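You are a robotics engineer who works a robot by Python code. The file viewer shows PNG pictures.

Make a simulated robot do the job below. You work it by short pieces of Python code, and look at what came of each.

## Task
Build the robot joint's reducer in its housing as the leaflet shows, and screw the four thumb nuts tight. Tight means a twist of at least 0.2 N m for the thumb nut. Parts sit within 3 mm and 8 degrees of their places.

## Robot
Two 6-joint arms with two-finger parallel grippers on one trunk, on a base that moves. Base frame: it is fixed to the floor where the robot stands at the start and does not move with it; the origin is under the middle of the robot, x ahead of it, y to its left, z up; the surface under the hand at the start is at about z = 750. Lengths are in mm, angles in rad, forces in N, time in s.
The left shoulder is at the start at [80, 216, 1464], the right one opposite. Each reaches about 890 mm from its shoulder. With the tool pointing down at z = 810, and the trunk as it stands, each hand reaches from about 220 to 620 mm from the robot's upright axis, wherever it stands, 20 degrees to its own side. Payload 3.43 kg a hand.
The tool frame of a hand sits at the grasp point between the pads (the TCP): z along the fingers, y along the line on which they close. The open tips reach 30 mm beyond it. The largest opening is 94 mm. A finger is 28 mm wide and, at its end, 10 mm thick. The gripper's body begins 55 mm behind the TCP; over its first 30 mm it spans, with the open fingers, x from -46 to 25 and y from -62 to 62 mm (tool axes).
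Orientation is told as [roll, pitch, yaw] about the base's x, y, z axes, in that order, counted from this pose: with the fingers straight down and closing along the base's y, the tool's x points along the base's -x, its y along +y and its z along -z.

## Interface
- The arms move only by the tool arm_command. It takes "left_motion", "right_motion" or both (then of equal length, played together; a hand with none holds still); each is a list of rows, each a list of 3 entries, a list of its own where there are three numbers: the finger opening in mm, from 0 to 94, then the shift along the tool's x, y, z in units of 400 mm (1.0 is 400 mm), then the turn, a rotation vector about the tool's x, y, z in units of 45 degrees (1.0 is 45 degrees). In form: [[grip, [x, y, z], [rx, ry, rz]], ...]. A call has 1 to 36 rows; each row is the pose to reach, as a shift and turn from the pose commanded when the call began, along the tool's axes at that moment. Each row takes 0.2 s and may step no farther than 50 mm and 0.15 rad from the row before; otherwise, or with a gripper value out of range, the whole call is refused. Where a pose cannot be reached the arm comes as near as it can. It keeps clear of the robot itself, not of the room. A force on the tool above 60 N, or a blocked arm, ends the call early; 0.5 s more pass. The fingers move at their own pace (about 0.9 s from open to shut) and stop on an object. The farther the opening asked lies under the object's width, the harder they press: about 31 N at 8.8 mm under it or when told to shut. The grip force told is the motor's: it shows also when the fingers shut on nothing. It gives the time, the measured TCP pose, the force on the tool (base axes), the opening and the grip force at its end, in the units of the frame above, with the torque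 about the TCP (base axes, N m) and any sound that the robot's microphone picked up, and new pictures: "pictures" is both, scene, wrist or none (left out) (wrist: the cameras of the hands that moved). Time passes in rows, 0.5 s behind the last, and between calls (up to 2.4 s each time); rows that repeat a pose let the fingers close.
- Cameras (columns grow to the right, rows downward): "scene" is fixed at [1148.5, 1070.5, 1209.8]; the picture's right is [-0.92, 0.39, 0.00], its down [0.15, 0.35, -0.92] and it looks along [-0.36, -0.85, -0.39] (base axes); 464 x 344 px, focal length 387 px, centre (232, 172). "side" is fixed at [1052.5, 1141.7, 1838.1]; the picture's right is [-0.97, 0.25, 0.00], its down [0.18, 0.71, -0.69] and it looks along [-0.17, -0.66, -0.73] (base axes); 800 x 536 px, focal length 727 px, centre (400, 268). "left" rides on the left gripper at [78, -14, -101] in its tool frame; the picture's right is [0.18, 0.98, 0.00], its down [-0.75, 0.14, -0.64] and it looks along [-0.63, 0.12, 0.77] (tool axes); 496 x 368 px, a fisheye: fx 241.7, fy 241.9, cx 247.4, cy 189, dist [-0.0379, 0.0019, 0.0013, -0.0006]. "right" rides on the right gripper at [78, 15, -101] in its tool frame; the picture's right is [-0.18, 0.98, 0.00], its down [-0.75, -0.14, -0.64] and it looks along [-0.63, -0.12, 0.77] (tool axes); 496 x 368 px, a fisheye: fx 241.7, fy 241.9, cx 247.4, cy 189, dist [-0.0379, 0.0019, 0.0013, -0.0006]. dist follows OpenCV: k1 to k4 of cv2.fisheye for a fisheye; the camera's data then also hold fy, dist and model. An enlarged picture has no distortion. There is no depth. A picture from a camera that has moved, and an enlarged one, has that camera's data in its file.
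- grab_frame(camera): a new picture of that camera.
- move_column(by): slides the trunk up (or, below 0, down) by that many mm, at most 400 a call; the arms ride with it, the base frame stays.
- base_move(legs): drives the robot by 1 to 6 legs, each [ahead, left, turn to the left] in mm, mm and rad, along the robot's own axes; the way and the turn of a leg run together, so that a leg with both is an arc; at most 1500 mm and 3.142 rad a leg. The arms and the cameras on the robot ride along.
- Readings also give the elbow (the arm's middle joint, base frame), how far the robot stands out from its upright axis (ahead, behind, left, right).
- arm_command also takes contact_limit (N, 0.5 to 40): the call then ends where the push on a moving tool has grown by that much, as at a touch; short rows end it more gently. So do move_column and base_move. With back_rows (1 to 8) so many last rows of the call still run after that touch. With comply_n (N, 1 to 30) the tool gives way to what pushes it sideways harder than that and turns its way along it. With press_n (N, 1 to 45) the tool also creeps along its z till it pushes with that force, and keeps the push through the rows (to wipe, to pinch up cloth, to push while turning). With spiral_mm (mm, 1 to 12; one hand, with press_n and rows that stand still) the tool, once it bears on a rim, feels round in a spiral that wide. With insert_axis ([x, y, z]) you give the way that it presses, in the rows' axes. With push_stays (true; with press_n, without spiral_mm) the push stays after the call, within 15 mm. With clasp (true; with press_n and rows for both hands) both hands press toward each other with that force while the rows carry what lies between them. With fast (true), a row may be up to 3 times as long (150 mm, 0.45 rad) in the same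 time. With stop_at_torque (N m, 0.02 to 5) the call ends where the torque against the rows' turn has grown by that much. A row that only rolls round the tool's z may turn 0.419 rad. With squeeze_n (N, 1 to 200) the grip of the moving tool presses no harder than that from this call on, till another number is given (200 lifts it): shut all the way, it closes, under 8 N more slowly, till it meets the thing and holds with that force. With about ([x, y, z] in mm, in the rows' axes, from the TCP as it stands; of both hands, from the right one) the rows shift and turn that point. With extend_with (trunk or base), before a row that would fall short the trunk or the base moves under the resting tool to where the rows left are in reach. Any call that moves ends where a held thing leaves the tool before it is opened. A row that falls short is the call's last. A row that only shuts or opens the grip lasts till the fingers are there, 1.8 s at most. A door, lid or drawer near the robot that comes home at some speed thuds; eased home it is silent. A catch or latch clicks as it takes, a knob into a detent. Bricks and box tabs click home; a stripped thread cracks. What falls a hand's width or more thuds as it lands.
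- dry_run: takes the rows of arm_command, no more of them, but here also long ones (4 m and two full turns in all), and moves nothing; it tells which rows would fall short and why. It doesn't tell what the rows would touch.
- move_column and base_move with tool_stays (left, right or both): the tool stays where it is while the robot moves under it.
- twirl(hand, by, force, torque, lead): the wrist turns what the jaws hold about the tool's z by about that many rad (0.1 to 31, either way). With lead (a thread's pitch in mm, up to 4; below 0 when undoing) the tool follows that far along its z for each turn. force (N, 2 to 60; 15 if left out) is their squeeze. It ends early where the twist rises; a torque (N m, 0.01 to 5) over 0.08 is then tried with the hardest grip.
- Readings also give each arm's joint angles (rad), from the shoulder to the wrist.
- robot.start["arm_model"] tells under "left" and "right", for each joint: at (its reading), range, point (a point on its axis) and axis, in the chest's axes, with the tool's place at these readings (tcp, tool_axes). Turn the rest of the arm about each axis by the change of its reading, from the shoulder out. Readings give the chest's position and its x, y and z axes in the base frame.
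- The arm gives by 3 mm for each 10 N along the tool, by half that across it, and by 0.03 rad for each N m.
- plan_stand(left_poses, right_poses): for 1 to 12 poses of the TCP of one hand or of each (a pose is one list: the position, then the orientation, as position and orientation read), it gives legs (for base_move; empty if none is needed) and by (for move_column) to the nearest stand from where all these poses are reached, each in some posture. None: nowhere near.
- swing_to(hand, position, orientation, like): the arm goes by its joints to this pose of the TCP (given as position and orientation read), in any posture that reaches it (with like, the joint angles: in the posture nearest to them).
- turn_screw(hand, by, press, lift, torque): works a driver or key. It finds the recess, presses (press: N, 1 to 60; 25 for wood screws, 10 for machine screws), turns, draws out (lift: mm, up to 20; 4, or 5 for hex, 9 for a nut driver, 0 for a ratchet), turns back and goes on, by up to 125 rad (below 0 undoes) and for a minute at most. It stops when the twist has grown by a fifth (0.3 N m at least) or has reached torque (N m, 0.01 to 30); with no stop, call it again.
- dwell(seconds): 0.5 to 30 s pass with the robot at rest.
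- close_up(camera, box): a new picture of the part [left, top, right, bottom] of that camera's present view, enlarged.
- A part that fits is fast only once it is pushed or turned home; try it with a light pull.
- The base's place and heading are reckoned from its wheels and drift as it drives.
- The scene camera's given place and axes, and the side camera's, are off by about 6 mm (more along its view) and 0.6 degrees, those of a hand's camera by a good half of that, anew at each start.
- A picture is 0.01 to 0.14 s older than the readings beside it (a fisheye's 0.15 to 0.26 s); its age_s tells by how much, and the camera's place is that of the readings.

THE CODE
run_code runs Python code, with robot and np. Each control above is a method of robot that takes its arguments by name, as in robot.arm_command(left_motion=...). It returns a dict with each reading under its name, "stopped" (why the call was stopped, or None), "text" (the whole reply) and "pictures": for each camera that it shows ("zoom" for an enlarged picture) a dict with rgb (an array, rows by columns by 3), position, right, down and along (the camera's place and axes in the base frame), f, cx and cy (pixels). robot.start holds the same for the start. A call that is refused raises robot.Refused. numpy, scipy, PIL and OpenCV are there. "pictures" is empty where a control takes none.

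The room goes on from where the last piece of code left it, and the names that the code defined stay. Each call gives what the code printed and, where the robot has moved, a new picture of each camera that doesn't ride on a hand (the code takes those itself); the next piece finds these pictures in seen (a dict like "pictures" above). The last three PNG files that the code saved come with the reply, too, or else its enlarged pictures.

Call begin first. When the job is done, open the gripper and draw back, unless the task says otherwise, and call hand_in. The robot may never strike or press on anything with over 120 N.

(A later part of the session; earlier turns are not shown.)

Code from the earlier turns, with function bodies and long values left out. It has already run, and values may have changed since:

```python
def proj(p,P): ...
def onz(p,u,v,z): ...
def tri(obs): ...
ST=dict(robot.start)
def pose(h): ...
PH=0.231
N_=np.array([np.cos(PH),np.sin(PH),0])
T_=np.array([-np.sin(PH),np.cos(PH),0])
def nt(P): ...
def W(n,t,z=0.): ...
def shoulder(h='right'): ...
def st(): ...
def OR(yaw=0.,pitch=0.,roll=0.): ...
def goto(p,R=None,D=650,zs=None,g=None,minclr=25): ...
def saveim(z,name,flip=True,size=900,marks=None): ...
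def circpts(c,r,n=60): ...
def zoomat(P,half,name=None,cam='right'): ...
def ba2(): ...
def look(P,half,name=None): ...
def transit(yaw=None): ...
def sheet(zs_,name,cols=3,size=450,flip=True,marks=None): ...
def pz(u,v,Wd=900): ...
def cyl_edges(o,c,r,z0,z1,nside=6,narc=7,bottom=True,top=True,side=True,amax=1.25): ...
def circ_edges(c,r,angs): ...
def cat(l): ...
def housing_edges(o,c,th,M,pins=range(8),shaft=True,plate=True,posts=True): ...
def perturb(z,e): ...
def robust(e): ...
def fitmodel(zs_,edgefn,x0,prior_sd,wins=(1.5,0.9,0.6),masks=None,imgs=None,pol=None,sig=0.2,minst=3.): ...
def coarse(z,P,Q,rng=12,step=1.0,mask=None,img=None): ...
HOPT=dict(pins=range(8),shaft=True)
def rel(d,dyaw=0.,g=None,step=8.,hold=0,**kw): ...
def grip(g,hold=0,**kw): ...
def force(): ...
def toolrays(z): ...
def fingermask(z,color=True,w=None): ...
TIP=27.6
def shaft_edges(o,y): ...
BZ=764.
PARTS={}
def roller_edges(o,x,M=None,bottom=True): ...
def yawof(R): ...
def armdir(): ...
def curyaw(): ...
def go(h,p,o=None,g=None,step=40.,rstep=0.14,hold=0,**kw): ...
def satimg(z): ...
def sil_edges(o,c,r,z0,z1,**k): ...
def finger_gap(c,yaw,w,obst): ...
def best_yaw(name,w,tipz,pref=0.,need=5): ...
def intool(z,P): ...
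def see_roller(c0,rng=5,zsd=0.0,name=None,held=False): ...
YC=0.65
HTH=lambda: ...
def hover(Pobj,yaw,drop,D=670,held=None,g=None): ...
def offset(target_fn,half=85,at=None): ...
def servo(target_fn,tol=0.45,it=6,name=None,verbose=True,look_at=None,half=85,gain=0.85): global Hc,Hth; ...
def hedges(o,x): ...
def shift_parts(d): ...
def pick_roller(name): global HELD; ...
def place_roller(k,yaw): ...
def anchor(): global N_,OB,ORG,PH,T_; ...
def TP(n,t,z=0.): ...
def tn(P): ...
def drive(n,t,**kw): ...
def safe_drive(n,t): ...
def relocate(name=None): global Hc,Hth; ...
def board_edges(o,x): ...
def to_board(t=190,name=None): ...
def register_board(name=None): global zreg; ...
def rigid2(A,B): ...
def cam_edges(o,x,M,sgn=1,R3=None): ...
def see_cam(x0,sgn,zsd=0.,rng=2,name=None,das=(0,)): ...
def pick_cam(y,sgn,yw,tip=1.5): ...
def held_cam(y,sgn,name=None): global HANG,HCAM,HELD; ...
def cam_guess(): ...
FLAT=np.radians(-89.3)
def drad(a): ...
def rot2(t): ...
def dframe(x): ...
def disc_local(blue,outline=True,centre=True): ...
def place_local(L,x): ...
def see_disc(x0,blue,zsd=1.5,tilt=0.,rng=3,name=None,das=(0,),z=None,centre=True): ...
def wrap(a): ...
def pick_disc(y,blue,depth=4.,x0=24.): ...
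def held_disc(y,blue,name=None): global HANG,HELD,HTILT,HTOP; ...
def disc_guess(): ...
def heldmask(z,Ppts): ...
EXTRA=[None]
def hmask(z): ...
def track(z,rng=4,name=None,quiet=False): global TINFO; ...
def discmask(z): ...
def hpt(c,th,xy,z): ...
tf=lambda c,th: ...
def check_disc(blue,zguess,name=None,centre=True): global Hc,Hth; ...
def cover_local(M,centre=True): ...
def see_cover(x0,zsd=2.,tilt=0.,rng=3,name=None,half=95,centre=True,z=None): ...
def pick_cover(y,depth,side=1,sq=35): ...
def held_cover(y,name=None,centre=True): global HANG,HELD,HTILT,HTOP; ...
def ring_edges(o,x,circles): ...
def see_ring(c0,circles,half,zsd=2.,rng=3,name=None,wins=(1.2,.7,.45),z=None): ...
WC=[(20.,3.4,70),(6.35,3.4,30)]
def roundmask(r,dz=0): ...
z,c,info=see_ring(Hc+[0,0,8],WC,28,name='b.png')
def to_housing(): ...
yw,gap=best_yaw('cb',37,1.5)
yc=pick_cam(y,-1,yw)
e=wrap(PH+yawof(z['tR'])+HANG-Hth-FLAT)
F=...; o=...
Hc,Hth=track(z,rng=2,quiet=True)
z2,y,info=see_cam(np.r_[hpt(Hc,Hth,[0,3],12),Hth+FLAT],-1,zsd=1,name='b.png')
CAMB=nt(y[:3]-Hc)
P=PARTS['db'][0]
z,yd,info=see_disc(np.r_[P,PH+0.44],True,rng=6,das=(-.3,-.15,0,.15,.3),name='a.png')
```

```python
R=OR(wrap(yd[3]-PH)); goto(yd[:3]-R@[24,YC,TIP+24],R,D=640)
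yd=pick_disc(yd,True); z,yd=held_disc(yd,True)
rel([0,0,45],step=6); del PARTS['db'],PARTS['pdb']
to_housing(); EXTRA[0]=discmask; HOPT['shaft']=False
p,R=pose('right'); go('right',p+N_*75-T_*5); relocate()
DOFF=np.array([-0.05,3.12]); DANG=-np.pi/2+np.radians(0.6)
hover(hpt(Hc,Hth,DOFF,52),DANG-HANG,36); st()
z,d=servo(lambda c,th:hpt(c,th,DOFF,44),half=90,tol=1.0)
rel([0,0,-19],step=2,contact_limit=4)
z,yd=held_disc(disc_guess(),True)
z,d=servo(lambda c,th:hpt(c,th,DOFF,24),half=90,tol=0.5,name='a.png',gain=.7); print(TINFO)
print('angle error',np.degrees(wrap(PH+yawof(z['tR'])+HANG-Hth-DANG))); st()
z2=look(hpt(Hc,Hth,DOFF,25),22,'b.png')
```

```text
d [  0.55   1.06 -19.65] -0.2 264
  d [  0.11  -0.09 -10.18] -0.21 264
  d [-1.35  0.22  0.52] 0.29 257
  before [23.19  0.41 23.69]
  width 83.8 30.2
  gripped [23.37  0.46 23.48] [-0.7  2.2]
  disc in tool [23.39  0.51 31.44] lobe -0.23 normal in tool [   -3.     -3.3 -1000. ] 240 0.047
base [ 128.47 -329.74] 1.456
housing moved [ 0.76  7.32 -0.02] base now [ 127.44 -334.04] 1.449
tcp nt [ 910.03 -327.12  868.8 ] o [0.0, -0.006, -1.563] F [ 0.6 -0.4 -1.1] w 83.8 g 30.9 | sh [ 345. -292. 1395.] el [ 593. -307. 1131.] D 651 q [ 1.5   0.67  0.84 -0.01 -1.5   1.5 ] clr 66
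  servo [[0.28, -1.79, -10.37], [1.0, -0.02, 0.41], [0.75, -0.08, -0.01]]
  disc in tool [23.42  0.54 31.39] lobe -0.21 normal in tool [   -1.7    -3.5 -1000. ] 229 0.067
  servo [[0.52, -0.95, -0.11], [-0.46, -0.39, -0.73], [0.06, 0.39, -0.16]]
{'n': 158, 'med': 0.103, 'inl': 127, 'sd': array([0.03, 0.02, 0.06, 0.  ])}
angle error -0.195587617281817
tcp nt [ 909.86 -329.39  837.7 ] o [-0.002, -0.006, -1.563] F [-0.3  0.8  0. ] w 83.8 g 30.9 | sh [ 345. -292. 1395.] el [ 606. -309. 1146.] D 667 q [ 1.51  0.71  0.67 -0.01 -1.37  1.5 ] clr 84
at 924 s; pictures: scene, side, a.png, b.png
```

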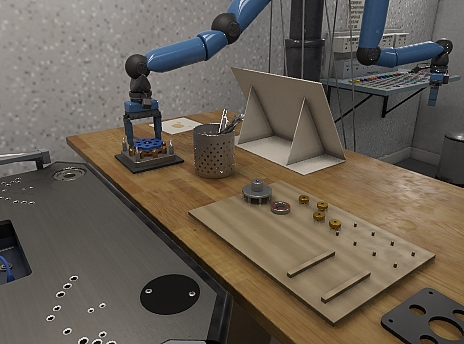

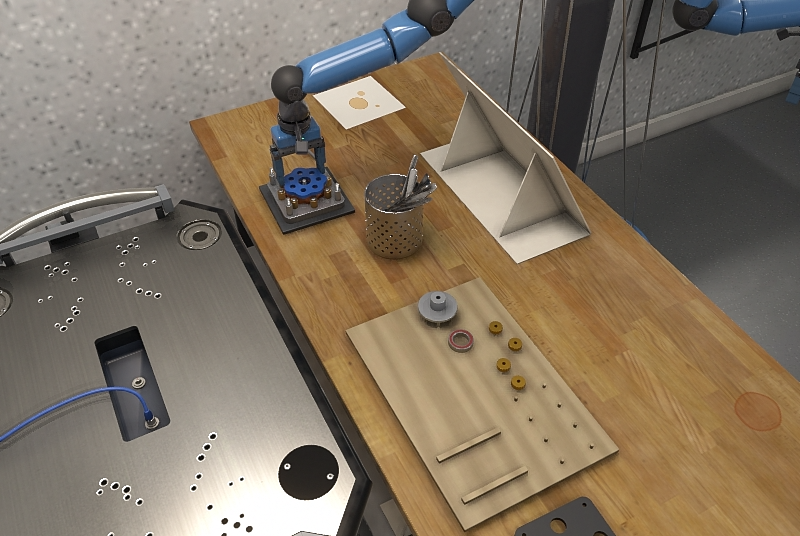

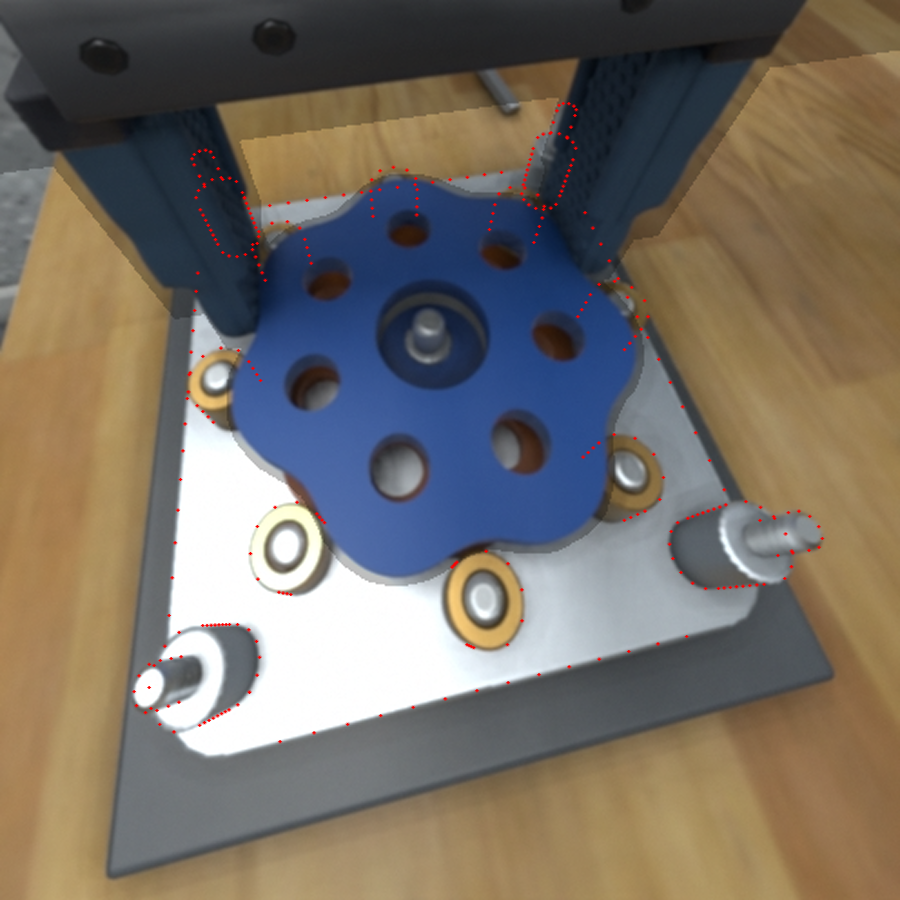

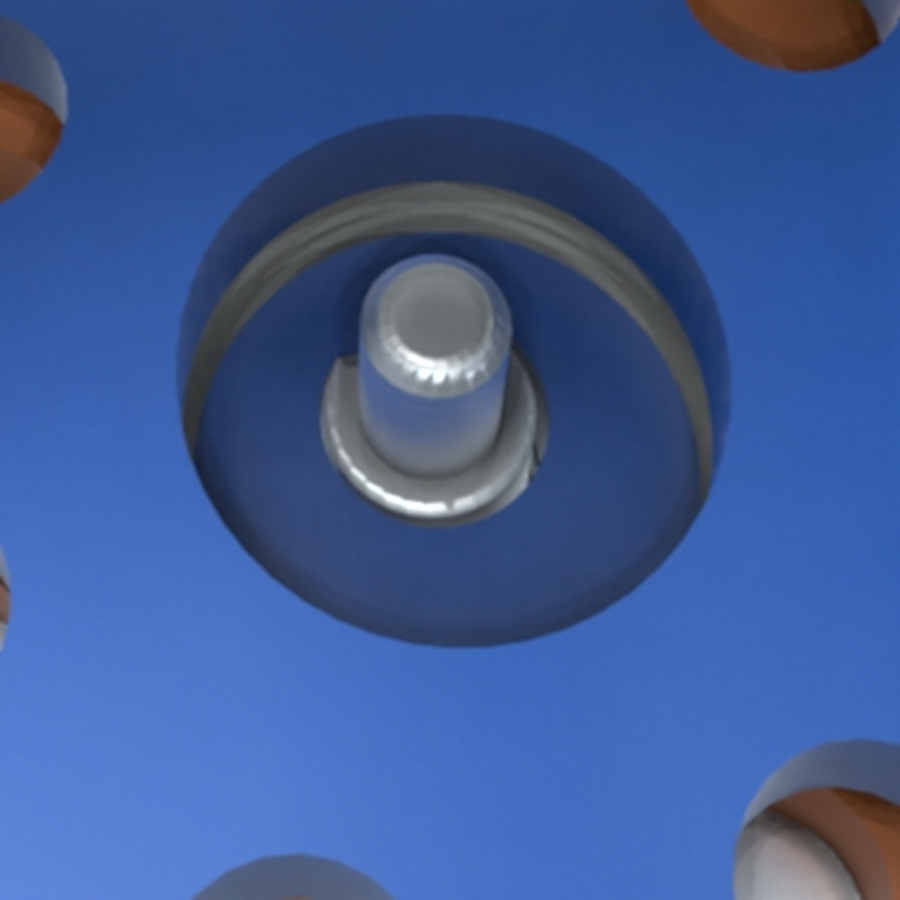

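```python
tf=lambda c,th:hpt(c,th,DOFF,0)
rel([0,0,-2.6],step=1.0,contact_limit=3)
z,d=servo(lambda c,th:hpt(c,th,DOFF,21.2),half=90,tol=0.25,it=7,gain=0.6)
r_=rel([0,0,-7],step=0.35,contact_limit=3); F=force(); print(offset(tf,90),F,ST['right_wrist_torque'])
z,yd=held_disc(disc_guess(),True,'a.png'); print(offset(tf,90))
```

```text
servo [[-0.22, 0.37, -0.65], [-0.1, 0.33, -0.51], [0.35, 1.13, -0.04], [-0.34, 0.28, 0.46], [-0.11, -1.16, 0.1], [0.45, 0.06, -0.7], [0.26, 0.0, -0.21]]
  ! stopped in row 20 (right hand): the force on the tool changed by as much as was asked; the commanded pose now lies on the row's line, as far along as the tool got
[ -0.65   0.28 -16.13] [-0.3 -0.5  0.7] [0.03, -0.03, 0.01]
  disc in tool [23.41  0.52 31.46] lobe -0.22 normal in tool [    1.     -2.3 -1000. ] 226 0.076
[ -0.62   0.29 -16.1 ]
at 937 s; pictures: scene, side, a.png
```

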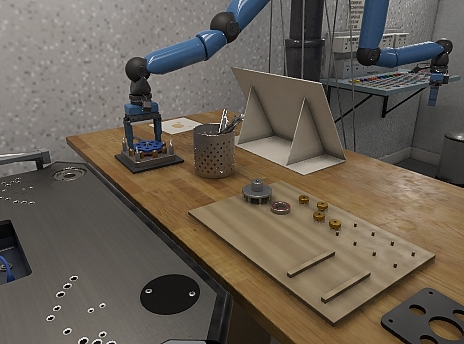

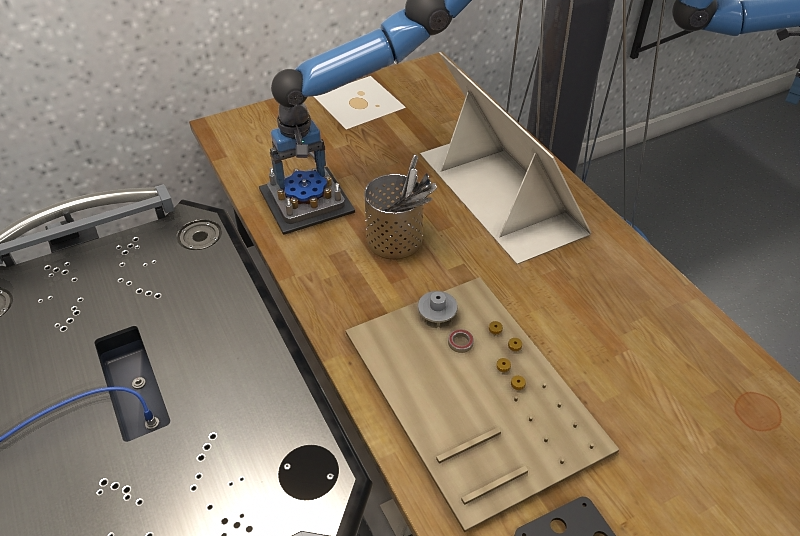

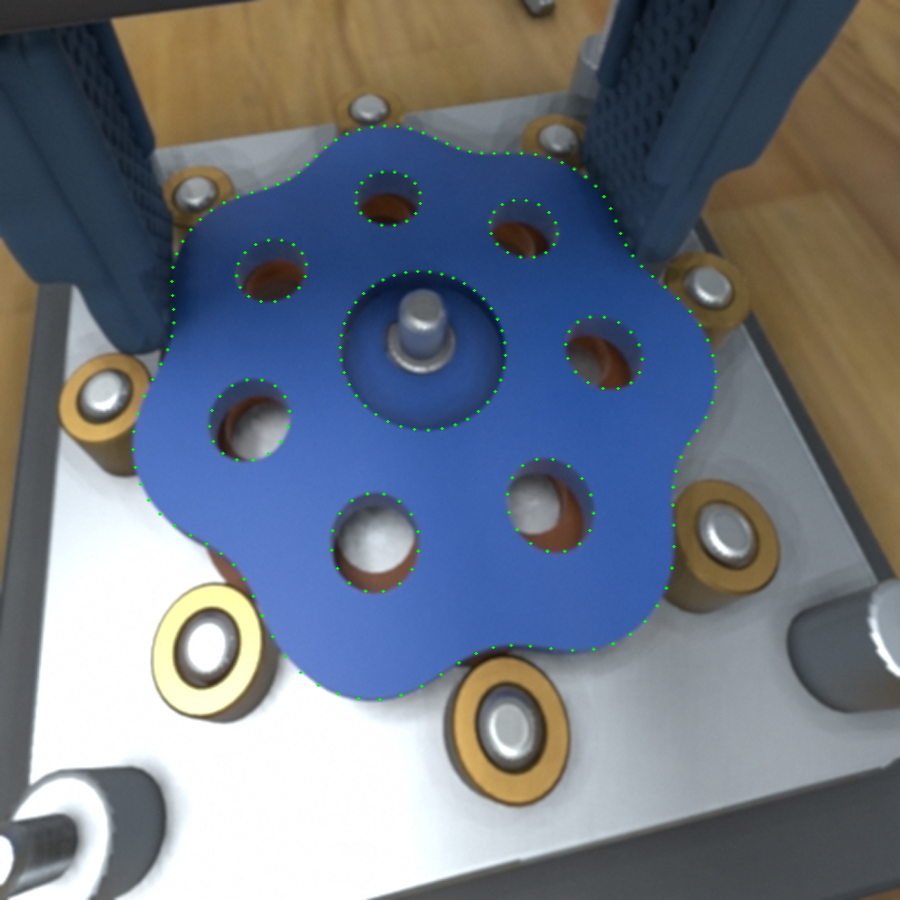

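```python
rel([0,0,0.4]); res=grip(91,hold=2); rel([0,0,16],step=4); EXTRA[0]=None
yb=check_disc(True,20,'a.png'); DB=(nt(yb[:3]-Hc),wrap(yb[3]-Hth))
zoomat(Hc+W(-20,-40,15),75,'b.png',cam='scene');
```

```text
disc top [-0.11  3.07 19.69] lobe -89.69 tilt [ 0.6 -2. ] 228 253
at 941 s; pictures: scene, side, a.png, b.png
```

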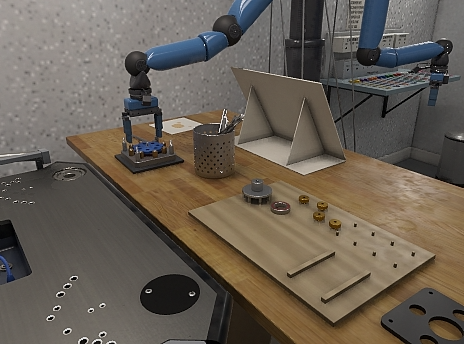

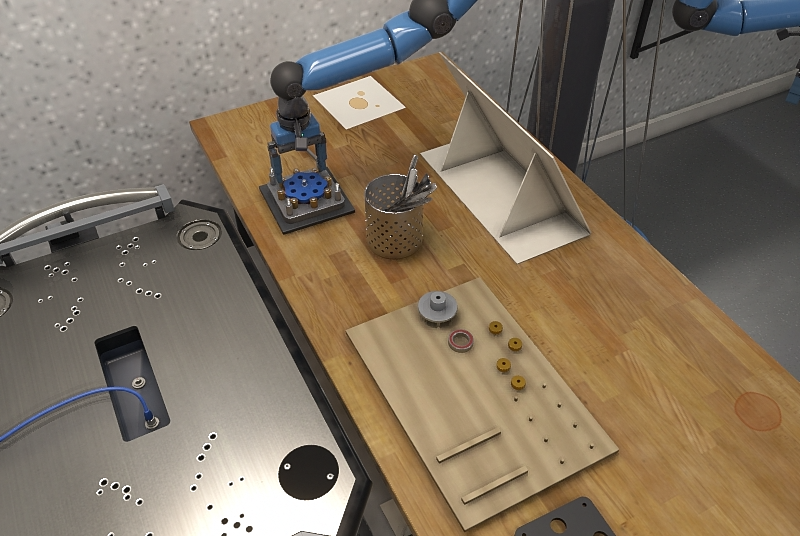

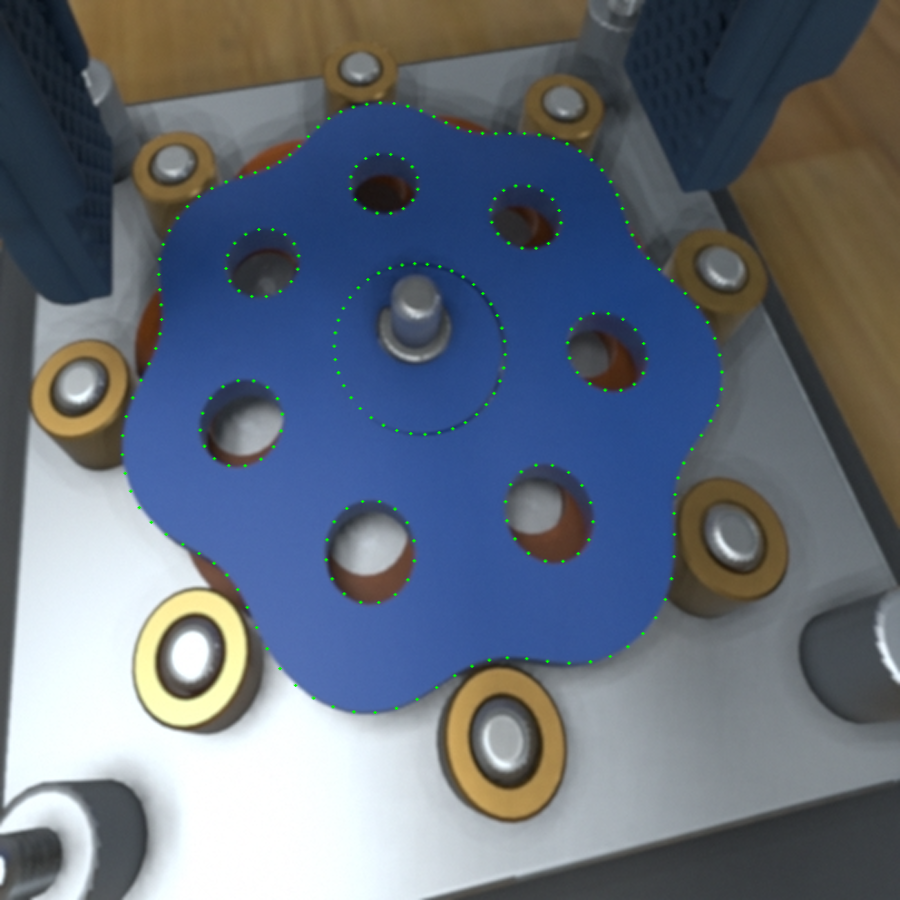

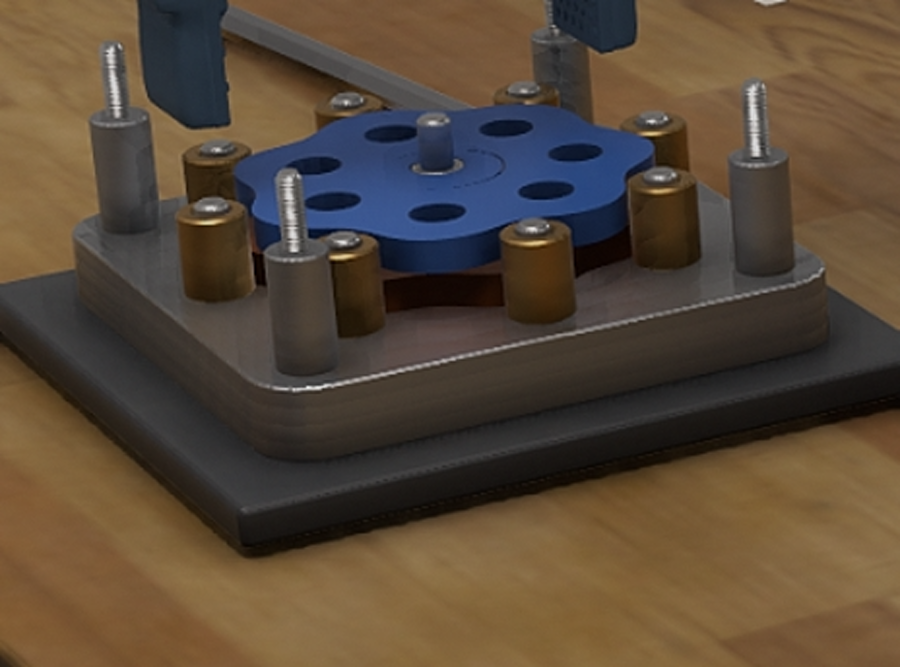

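```python
rel([0,0,20]); to_board(t=190)
HB=PARTS['hub'][0].copy(); HB[2]=BZ; print(tn(HB))
UV=[]
goto(HB+[0,0,120],OR(0),D=630,g=94); UV.append(look(HB+[0,0,25],52))
goto(HB+T_*85+[0,0,95],OR(-np.pi/2,-0.45),D=630); st(); UV.append(look(HB+[0,0,20],52))
goto(HB+T_*70+N_*50+[0,0,95],OR(-2.2,-0.45),D=630); st(); UV.append(look(HB+[0,0,20],52))
for z,n_ in zip(UV,'abc'): saveim(z,n_+'.png')
```

```text
base [116.78 195.77] 1.465
board shift [ 4.53 -0.82] -0.0027 149 0.237
[804.69 141.57 764.  ]
tcp nt [802.65 214.85 859.8 ] o [-0.003, -0.458, -1.565] F [-0.1  0.2 -0.9] w 93.9 g 0.0 | sh [ 341.  246. 1470.] el [ 502.  267. 1143.] D 631 q [ 1.33  0.36  1.01 -0.46 -1.45  1.77] clr 176
tcp nt [853.47 202.66 858.6 ] o [-0.001, -0.446, -2.206] F [-0.1 -0.3  0.3] w 93.9 g 0.1 | sh [ 342.  245. 1321.] el [ 586.  254. 1052.] D 629 q [ 1.41  0.64  1.02 -0.36 -1.93  2.17] clr 137
at 963 s; pictures: scene, side, a.png, b.png, c.png
```

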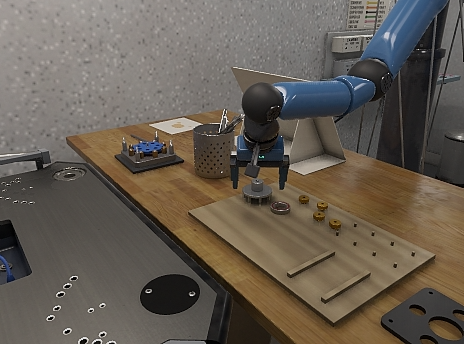

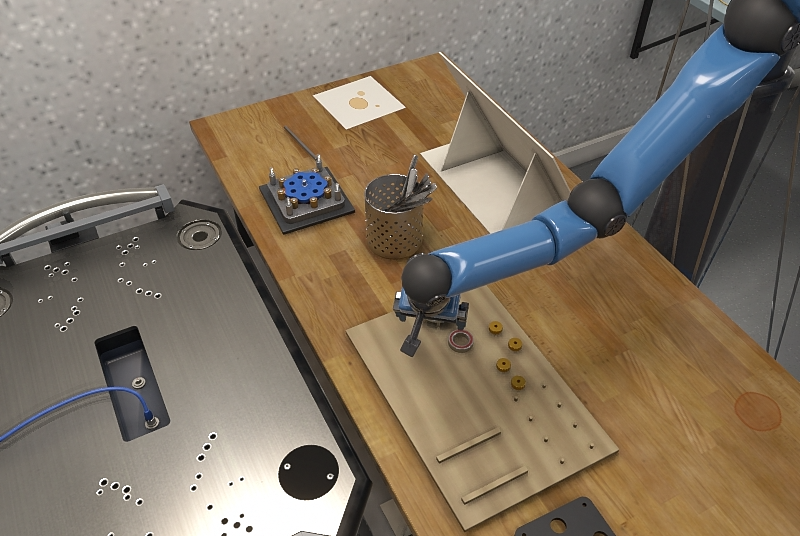

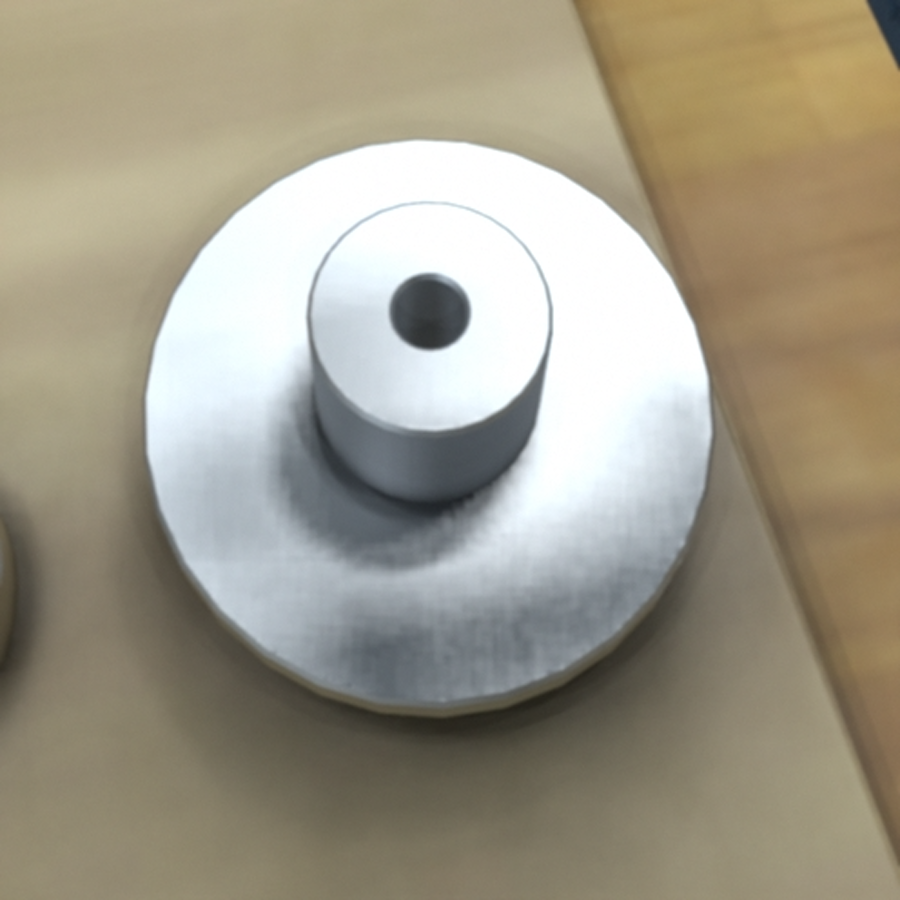

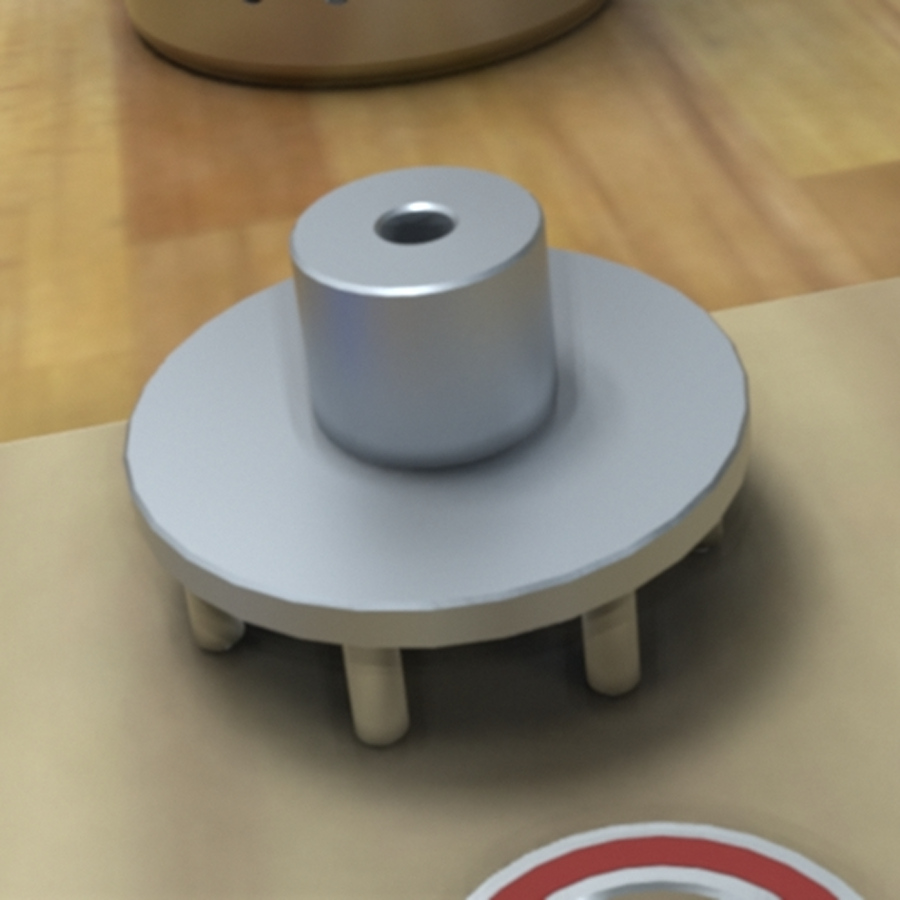

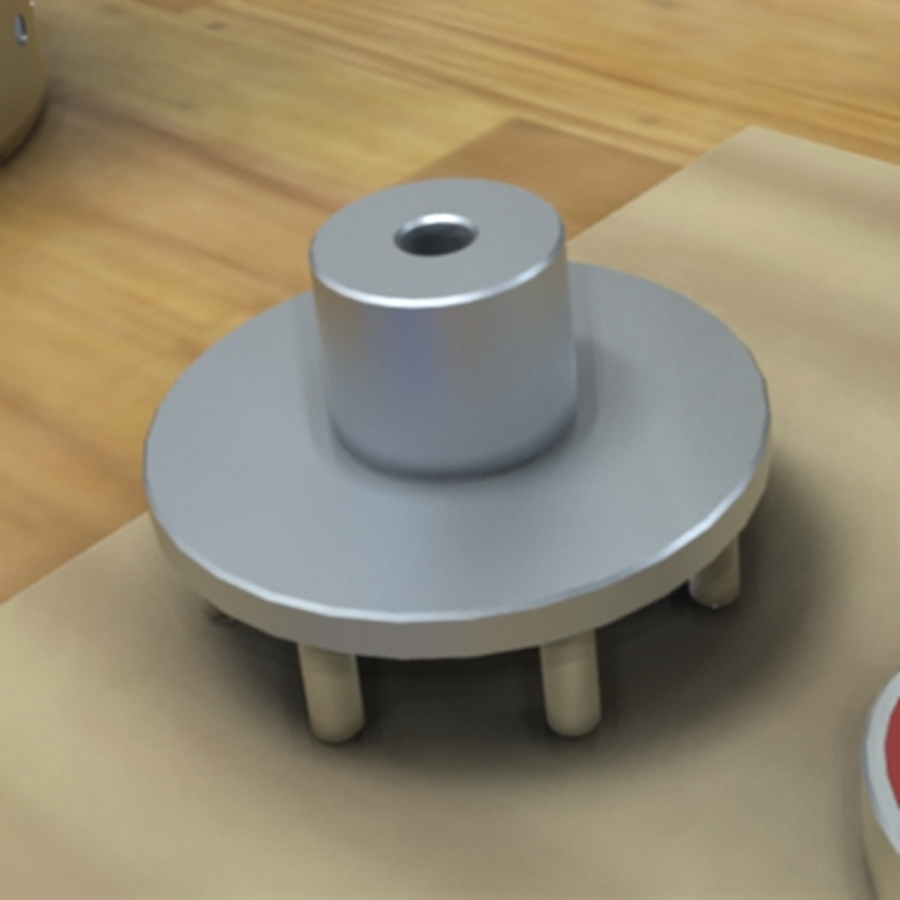

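```python
Pt,e=tri([(UV[0],*pz(430,311)),(UV[1],*pz(416,223)),(UV[2],*pz(436,234))]); print(tn(Pt),e)
for z,a in [(UV[1],(381,722)),(UV[1],(613,674)),(UV[2],(337,722)),(UV[2],(574,716))]:
    d=nt(onz(z,*pz(*a),BZ+1.2)-Pt); print(np.hypot(*d[:2]),np.degrees(np.arctan2(d[1],d[0])))
UM=dict(Rf=38.,zf0=19.5,zf1=25.5,Rb=15.5,zb=Pt[2]-BZ,rb=4.5,rp=3.,ring=31.)
def hub_edges(o,x,M,pins=True):
    c=np.array(x[:3]); z=c[2]; d=o[:2]-c[:2]; a0=np.arctan2(d[1],d[0])
    l=[circ_edges(c+[0,0,M['zf1']-.4],M['Rf'],a0+np.r_[np.linspace(-2.3,2.3,50)]),cyl_edges(o,c,M['Rf'],z+M['zf0']+.4,0,narc=20,top=False,side=False,amax=1.1),
       cyl_edges(o,c,M['Rb'],z+M['zf1'],z+M['zb']-.5,8,15,amax=1.3),circ_edges(c+[0,0,M['zb']-.4],M['rb'],np.linspace(0,2*np.pi,16,endpoint=False))]
    if pins:
        for k in range(7):
            a=x[3]+k*2*np.pi/7
            if np.cos(PA0+k*2*np.pi/7-a0)>0.8: l.append(cyl_edges(o,c+M['ring']*np.array([np.cos(a),np.sin(a),0]),M['rp'],z+1,z+12,8,5,top=False,amax=.9))
    return cat(l)
d=onz(UV[1],*pz(381,722),BZ+1.2)-Pt; PA0=np.arctan2(d[1],d[0])
uk=['Rf','zf0','zf1','Rb','zb','rb','rp']; FIT=[]
for z in UV[1:]:
    ef=lambda o,y:hub_edges(o,y[:4],dict(UM,**dict(zip(uk,y[4:]))))
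    y,info=fitmodel(z,ef,np.r_[Pt[:2],BZ,PA0,[UM[k] for k in uk]],[2,2,1,.1,2,2,2,1,2,.5,.5],wins=(2.5,1.5,1,.6),minst=1.2,sig=.15)
    print(tn(y[:3]),np.degrees(y[3]-PH),dict(zip(uk,y[4:].round(2).tolist())),info['inl'],info['n']); FIT.append(y)
sheet(UV[1:],'a.png',2,750,marks=[[(proj(z,ef(z['position'],y)[0]),(255,0,0))] for z,y in zip(UV[1:],FIT)])
```

```text
[805.71 142.16 811.59] [0.26211969101848126, 0.014899929067867032, 0.2584769426483128]
31.746670944878193 66.64080225145673
31.846599793613652 116.76756282431532
32.04108421935408 15.46454284936605
31.894603492588775 65.32225636814943
[805.8  143.2  764.21] 66.27295299497955 {'Rf': 37.93, 'zf0': 17.99, 'zf1': 23.7, 'Rb': 14.94, 'zb': 48.12, 'rb': 4.56, 'rp': 3.07} 139 165
[806.34 142.45 764.  ] 66.26563682419726 {'Rf': 37.89, 'zf0': 17.98, 'zf1': 23.65, 'Rb': 14.95, 'zb': 47.91, 'rb': 4.16, 'rp': 3.06} 158 171
at 963 s; pictures: a.png
```

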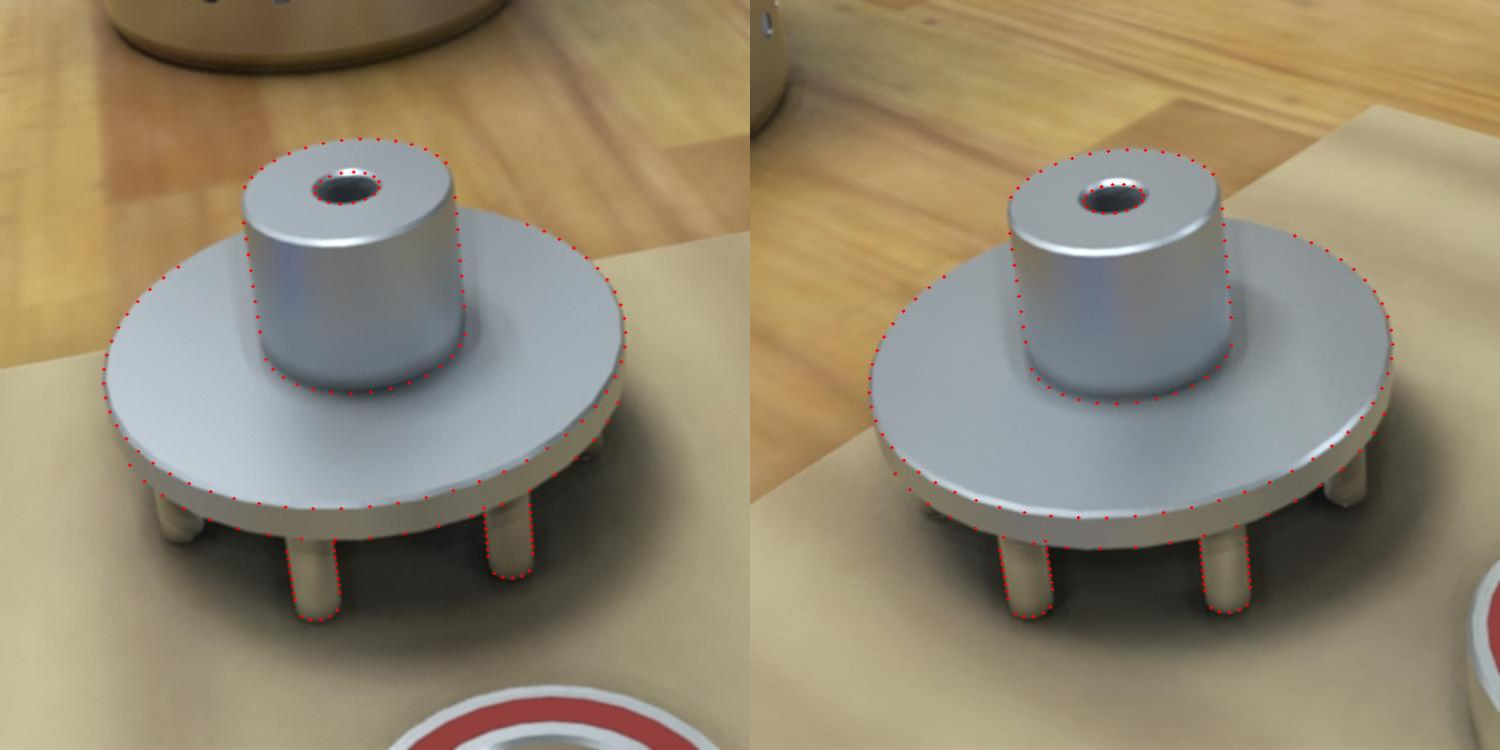

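```python
UM.update(Rf=37.92,zf0=18.,zf1=23.8,Rb=14.95,zb=48.,rb=4.45,rp=3.05)
HUBA=np.mean([y[3] for y in FIT]); cu=np.r_[np.mean([y[:2] for y in FIT],0),BZ]
def see_hub(c0,zsd=2.,rng=2,name=None,z=None):
    c0=np.array(c0,float); z=look(c0+[0,0,28],46) if z is None else z; m=fingermask(z,color=False); ef=lambda o,y:hub_edges(o,y,UM,pins=False)
    if rng: c0=c0+coarse(z,*ef(z['position'],c0),rng=rng,step=.5,mask=m)
    y,info=fitmodel(z,ef,c0,[3,3,zsd],wins=(1.5,.9,.5),minst=1.2,sig=.12,masks=[m])
    if name: saveim(z,name,marks=[(proj(z,ef(z['position'],y)[0]),(255,0,0))])
    return z,y,info
p,R=pose('right'); goto(p+[0,0,30],OR(-1.2),D=630)
goto(cu+[0,0,TIP+65],OR(0),D=630,g=42)
for h in (52,32,32):
    z,cu,info=see_hub(cu); d=cu-z['tR']@[0,YC,TIP+h]-z['tp']; print(nt(d),cu[2],info['inl'])
    if np.linalg.norm(d)<0.5: break
    r_=rel(d,step=3,contact_limit=4); assert not r_['stopped']
zpre,cu,info=see_hub(cu,name='a.png'); print('before',intool(zpre,cu)); yaw_pre=yawof(zpre['tR'])
grip(0,squeeze_n=25); print(ST['right_width'],ST['right_grasp_force'],force())
zpost,cu,info=see_hub(cu,name='b.png'); print('after',intool(zpost,cu),np.degrees(yawof(zpost['tR'])-yaw_pre))
HANG=wrap(HUBA-PH-yawof(zpost['tR'])); print(np.degrees(HANG))
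```

```text
[  1.57   0.53 -15.19] 762.8818508081788 84
[  0.89   0.41 -18.46] 762.8262985506044 77
[ 0.63 -0.77 -0.33] 763.2559906678929 80
before [ 0.35  0.45 59.79]
29.2 22.6 [-0.4 -0.4  0.8]
after [ 0.27  0.42 59.18] 0.442878632059448
66.27634134920095
at 978 s; pictures: scene, side, a.png, b.png
```

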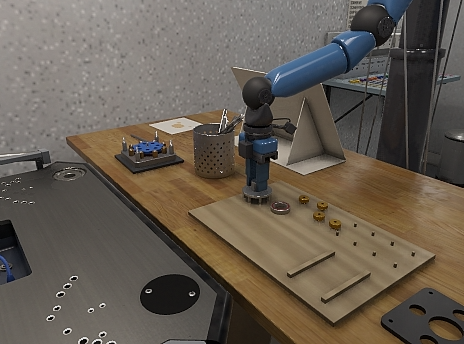

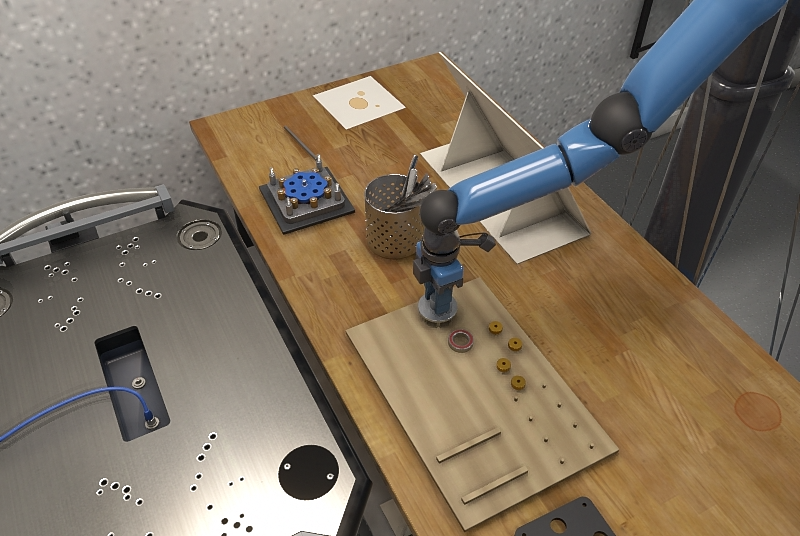

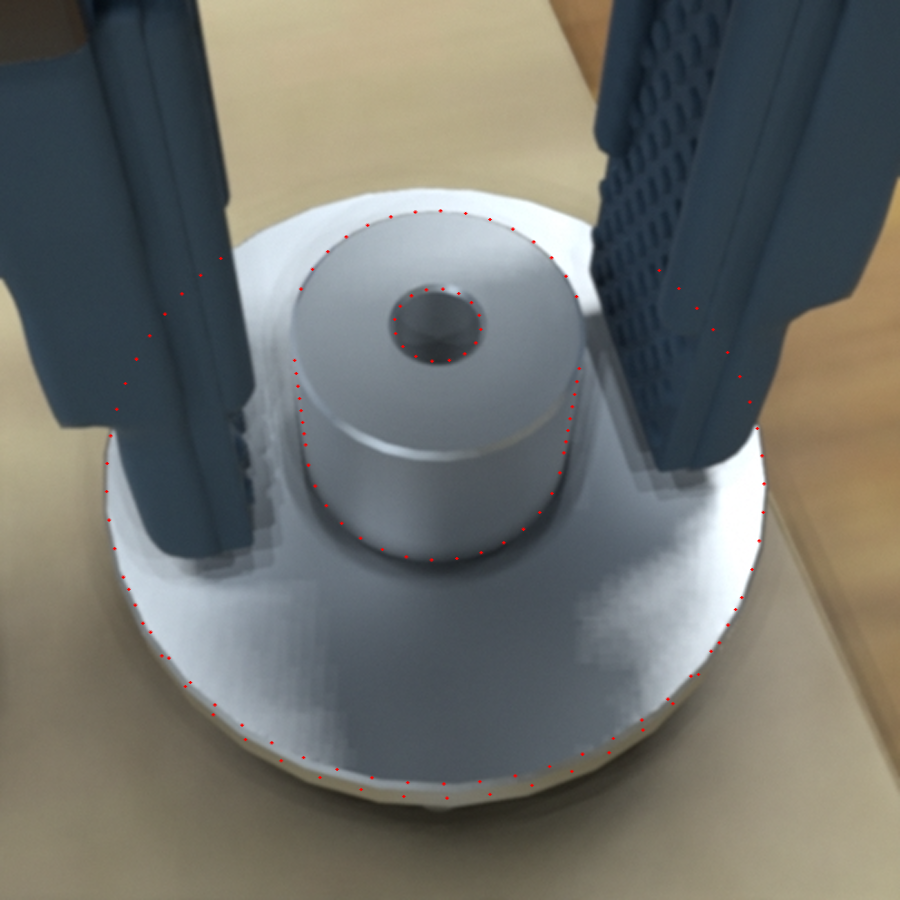

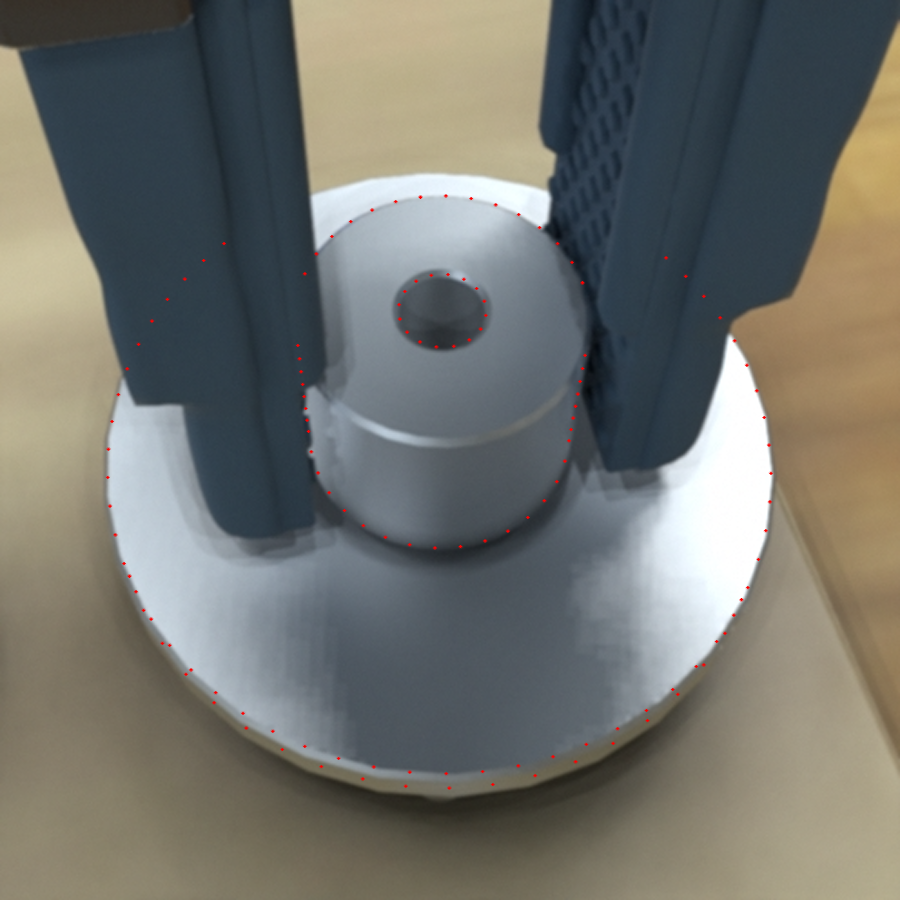

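```python
rel([0,0,12],step=3); z,cu,info=see_hub(cu+[0,0,12]); HELD=intool(z,cu); print(HELD,force())
rel([0,0,40],step=10); del PARTS['hub'],PARTS['phub']
def transit(yaw=None):
    Sh=nt(shoulder()); R=pose('right')[1] if yaw is None else OR(yaw)
    goto(W(Sh[0]+540,Sh[1]-10,1030),R,zs=1500)
to_housing(); EXTRA[0]=lambda z:heldmask(z,circpts(z['tp']+z['tR']@HELD+[0,0,22],39.5))
p,R=pose('right'); go('right',p+N_*55); relocate()
UANG=np.radians(-89.0); S7=2*np.pi/7
yw=(UANG-HANG+S7/2)%S7-S7/2; print('yaw',np.degrees(yw))
hover(Hc+[0,0,40],yw,38); st()
p,R=pose('right'); z,cu,info=see_hub(p+R@HELD); print(intool(z,cu),info['inl'])
z,d=servo(lambda c,th:c+[0,0,24],half=90,tol=0.5,name='a.png') if False else servo(lambda c,th:c+[0,0,32],half=90,tol=0.7)
rel([0,0,-8],step=1.5,contact_limit=3)
z,d=servo(lambda c,th:c+[0,0,23],half=90,tol=0.4,name='a.png',gain=.7)
print('angle error',np.degrees((PH+yawof(z['tR'])+HANG-Hth-UANG+S7/2)%S7-S7/2))
zoomat(Hc+W(-20,-40,25),60,'b.png',cam='scene');
```

```text
[ 0.2   0.32 59.26] [ 1.   0.7 -1.4]
base [ 124.86 -337.48] 1.447
housing moved [6.29 6.84 0.08] base now [ 119.31 -338.9 ] 1.44
yaw -0.9906270634866707
tcp nt [ 913.33 -308.89  882.1 ] o [-0.004, -0.002, -0.02] F [ 0.1  0.3 -1. ] w 29.2 g 23.4 | sh [ 345. -296. 1404.] el [ 599. -303. 1146.] D 650 q [ 1.46  0.67  0.85 -0.   -1.51  0.  ] clr 81
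[ 1.16  0.3  58.44] 56
  servo [[-0.26, 0.11, -7.8], [0.95, 0.45, -0.1], [0.02, -0.47, 0.64]]
  servo [[-0.82, -0.53, -1.09], [-0.32, 0.18, -0.09]]
angle error -0.10272274033574756
at 1000 s; pictures: scene, side, a.png, b.png
```

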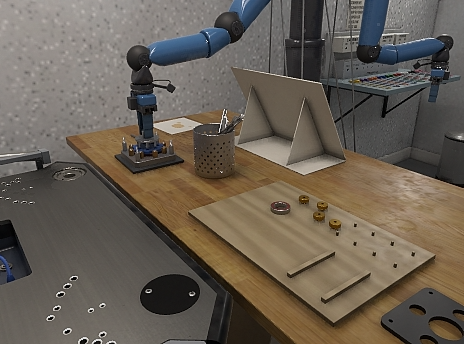

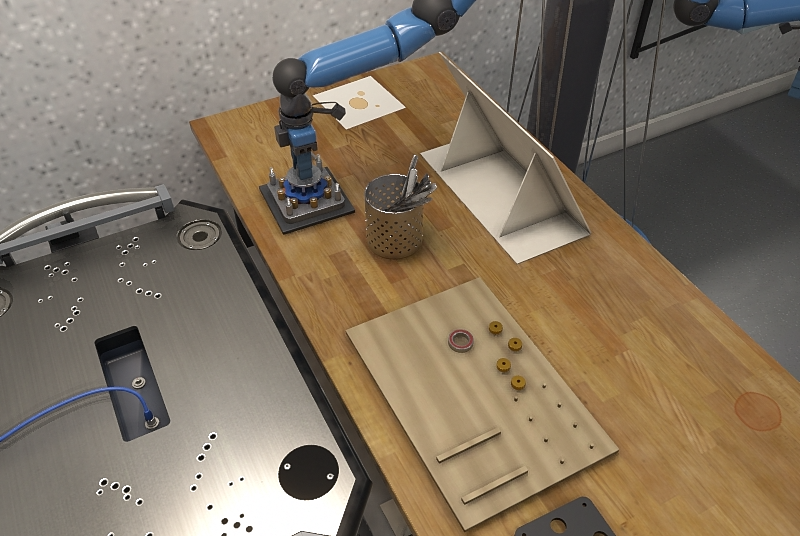

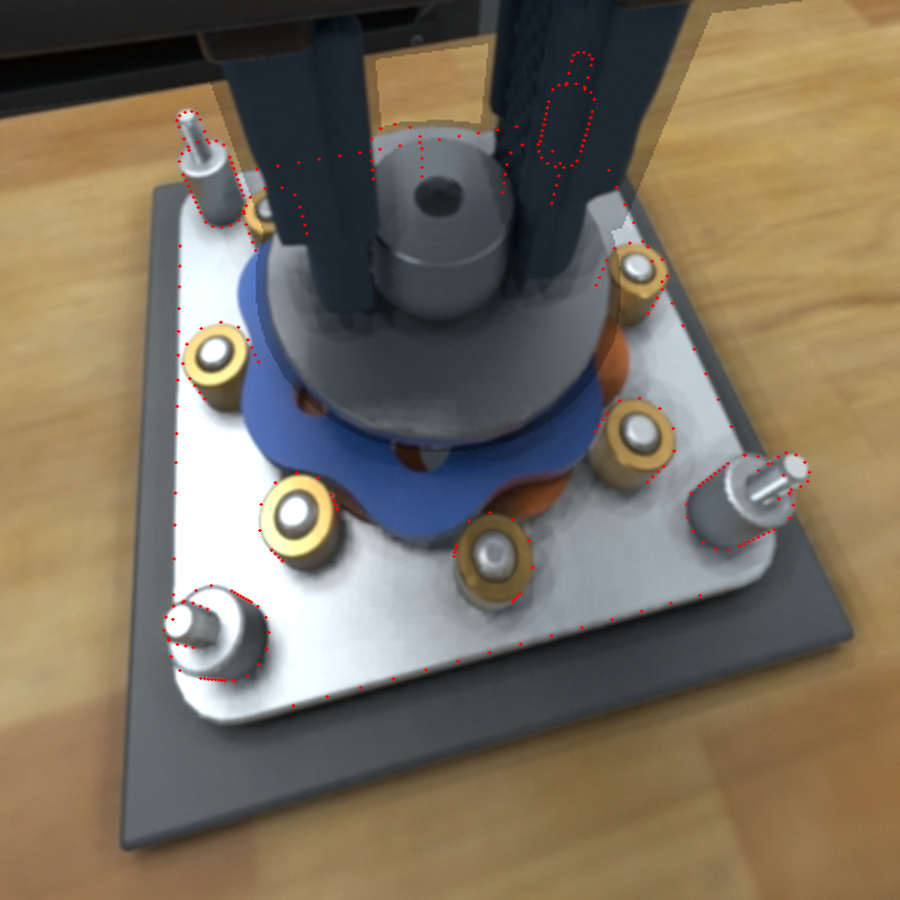

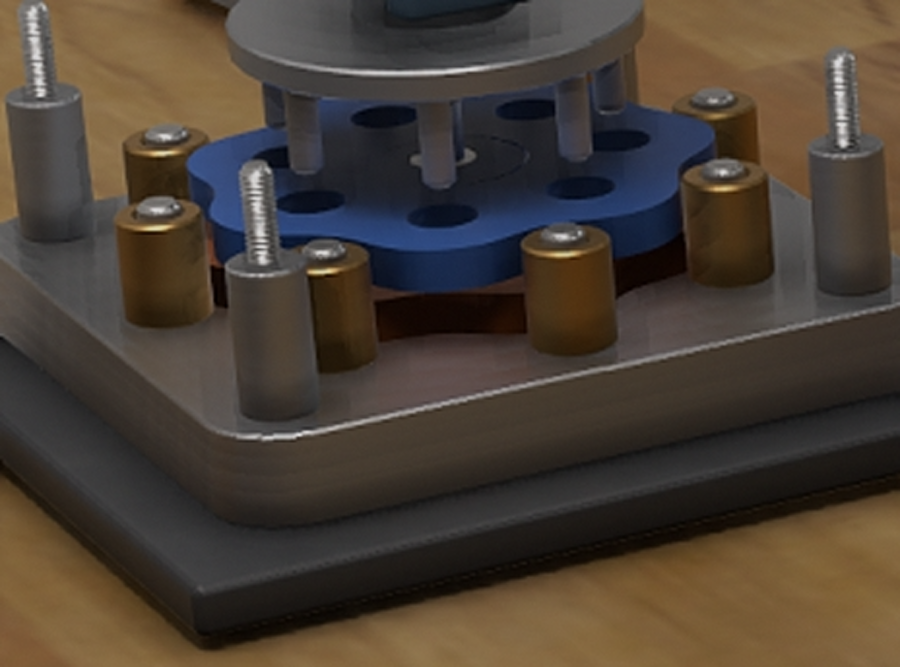

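```python
tf=lambda c,th:c
r_=rel([0,0,-7.5],step=0.5,contact_limit=4); F=force(); o=offset(tf,90); print(o,F,ST['right_wrist_torque'])
if not r_['stopped']:
    z,d=servo(lambda c,th:c+[0,0,15.3],half=90,tol=0.4,gain=.6,it=3)
    r_=rel([0,0,-5.5],step=0.5,contact_limit=5); F=force(); o=offset(tf,90); print(o,F,ST['right_wrist_torque'])
if not r_['stopped']:
    r_=rel(np.r_[np.clip(F[:2]*0.12,-.5,.5),o[2]+0.5],step=0.5,contact_limit=5); F=force(); o=offset(tf,90); print(o,F,ST['right_wrist_torque'])
p,R=pose('right'); z,cu,info=see_hub(p+R@HELD,name='a.png'); print(intool(z,cu),info['inl'])
zoomat(Hc+W(-20,-40,25),60,'b.png',cam='scene');
```

```text
[  0.36   0.05 -15.43] [-0.2 -0.3 -0.7] [0.0, -0.01, -0.02]
  servo [[0.35, 0.04, -0.14]]
[ -0.48   0.04 -11.23] [3.4 0.5 1.1] [0.04, -0.13, 0.03]
[-0.91  0.2  -0.44] [ 3.  -0.7  1.2] [-0.04, -0.09, -0.02]
[ 0.71  0.23 58.6 ] 43
at 1013 s; pictures: scene, side, a.png, b.png
```

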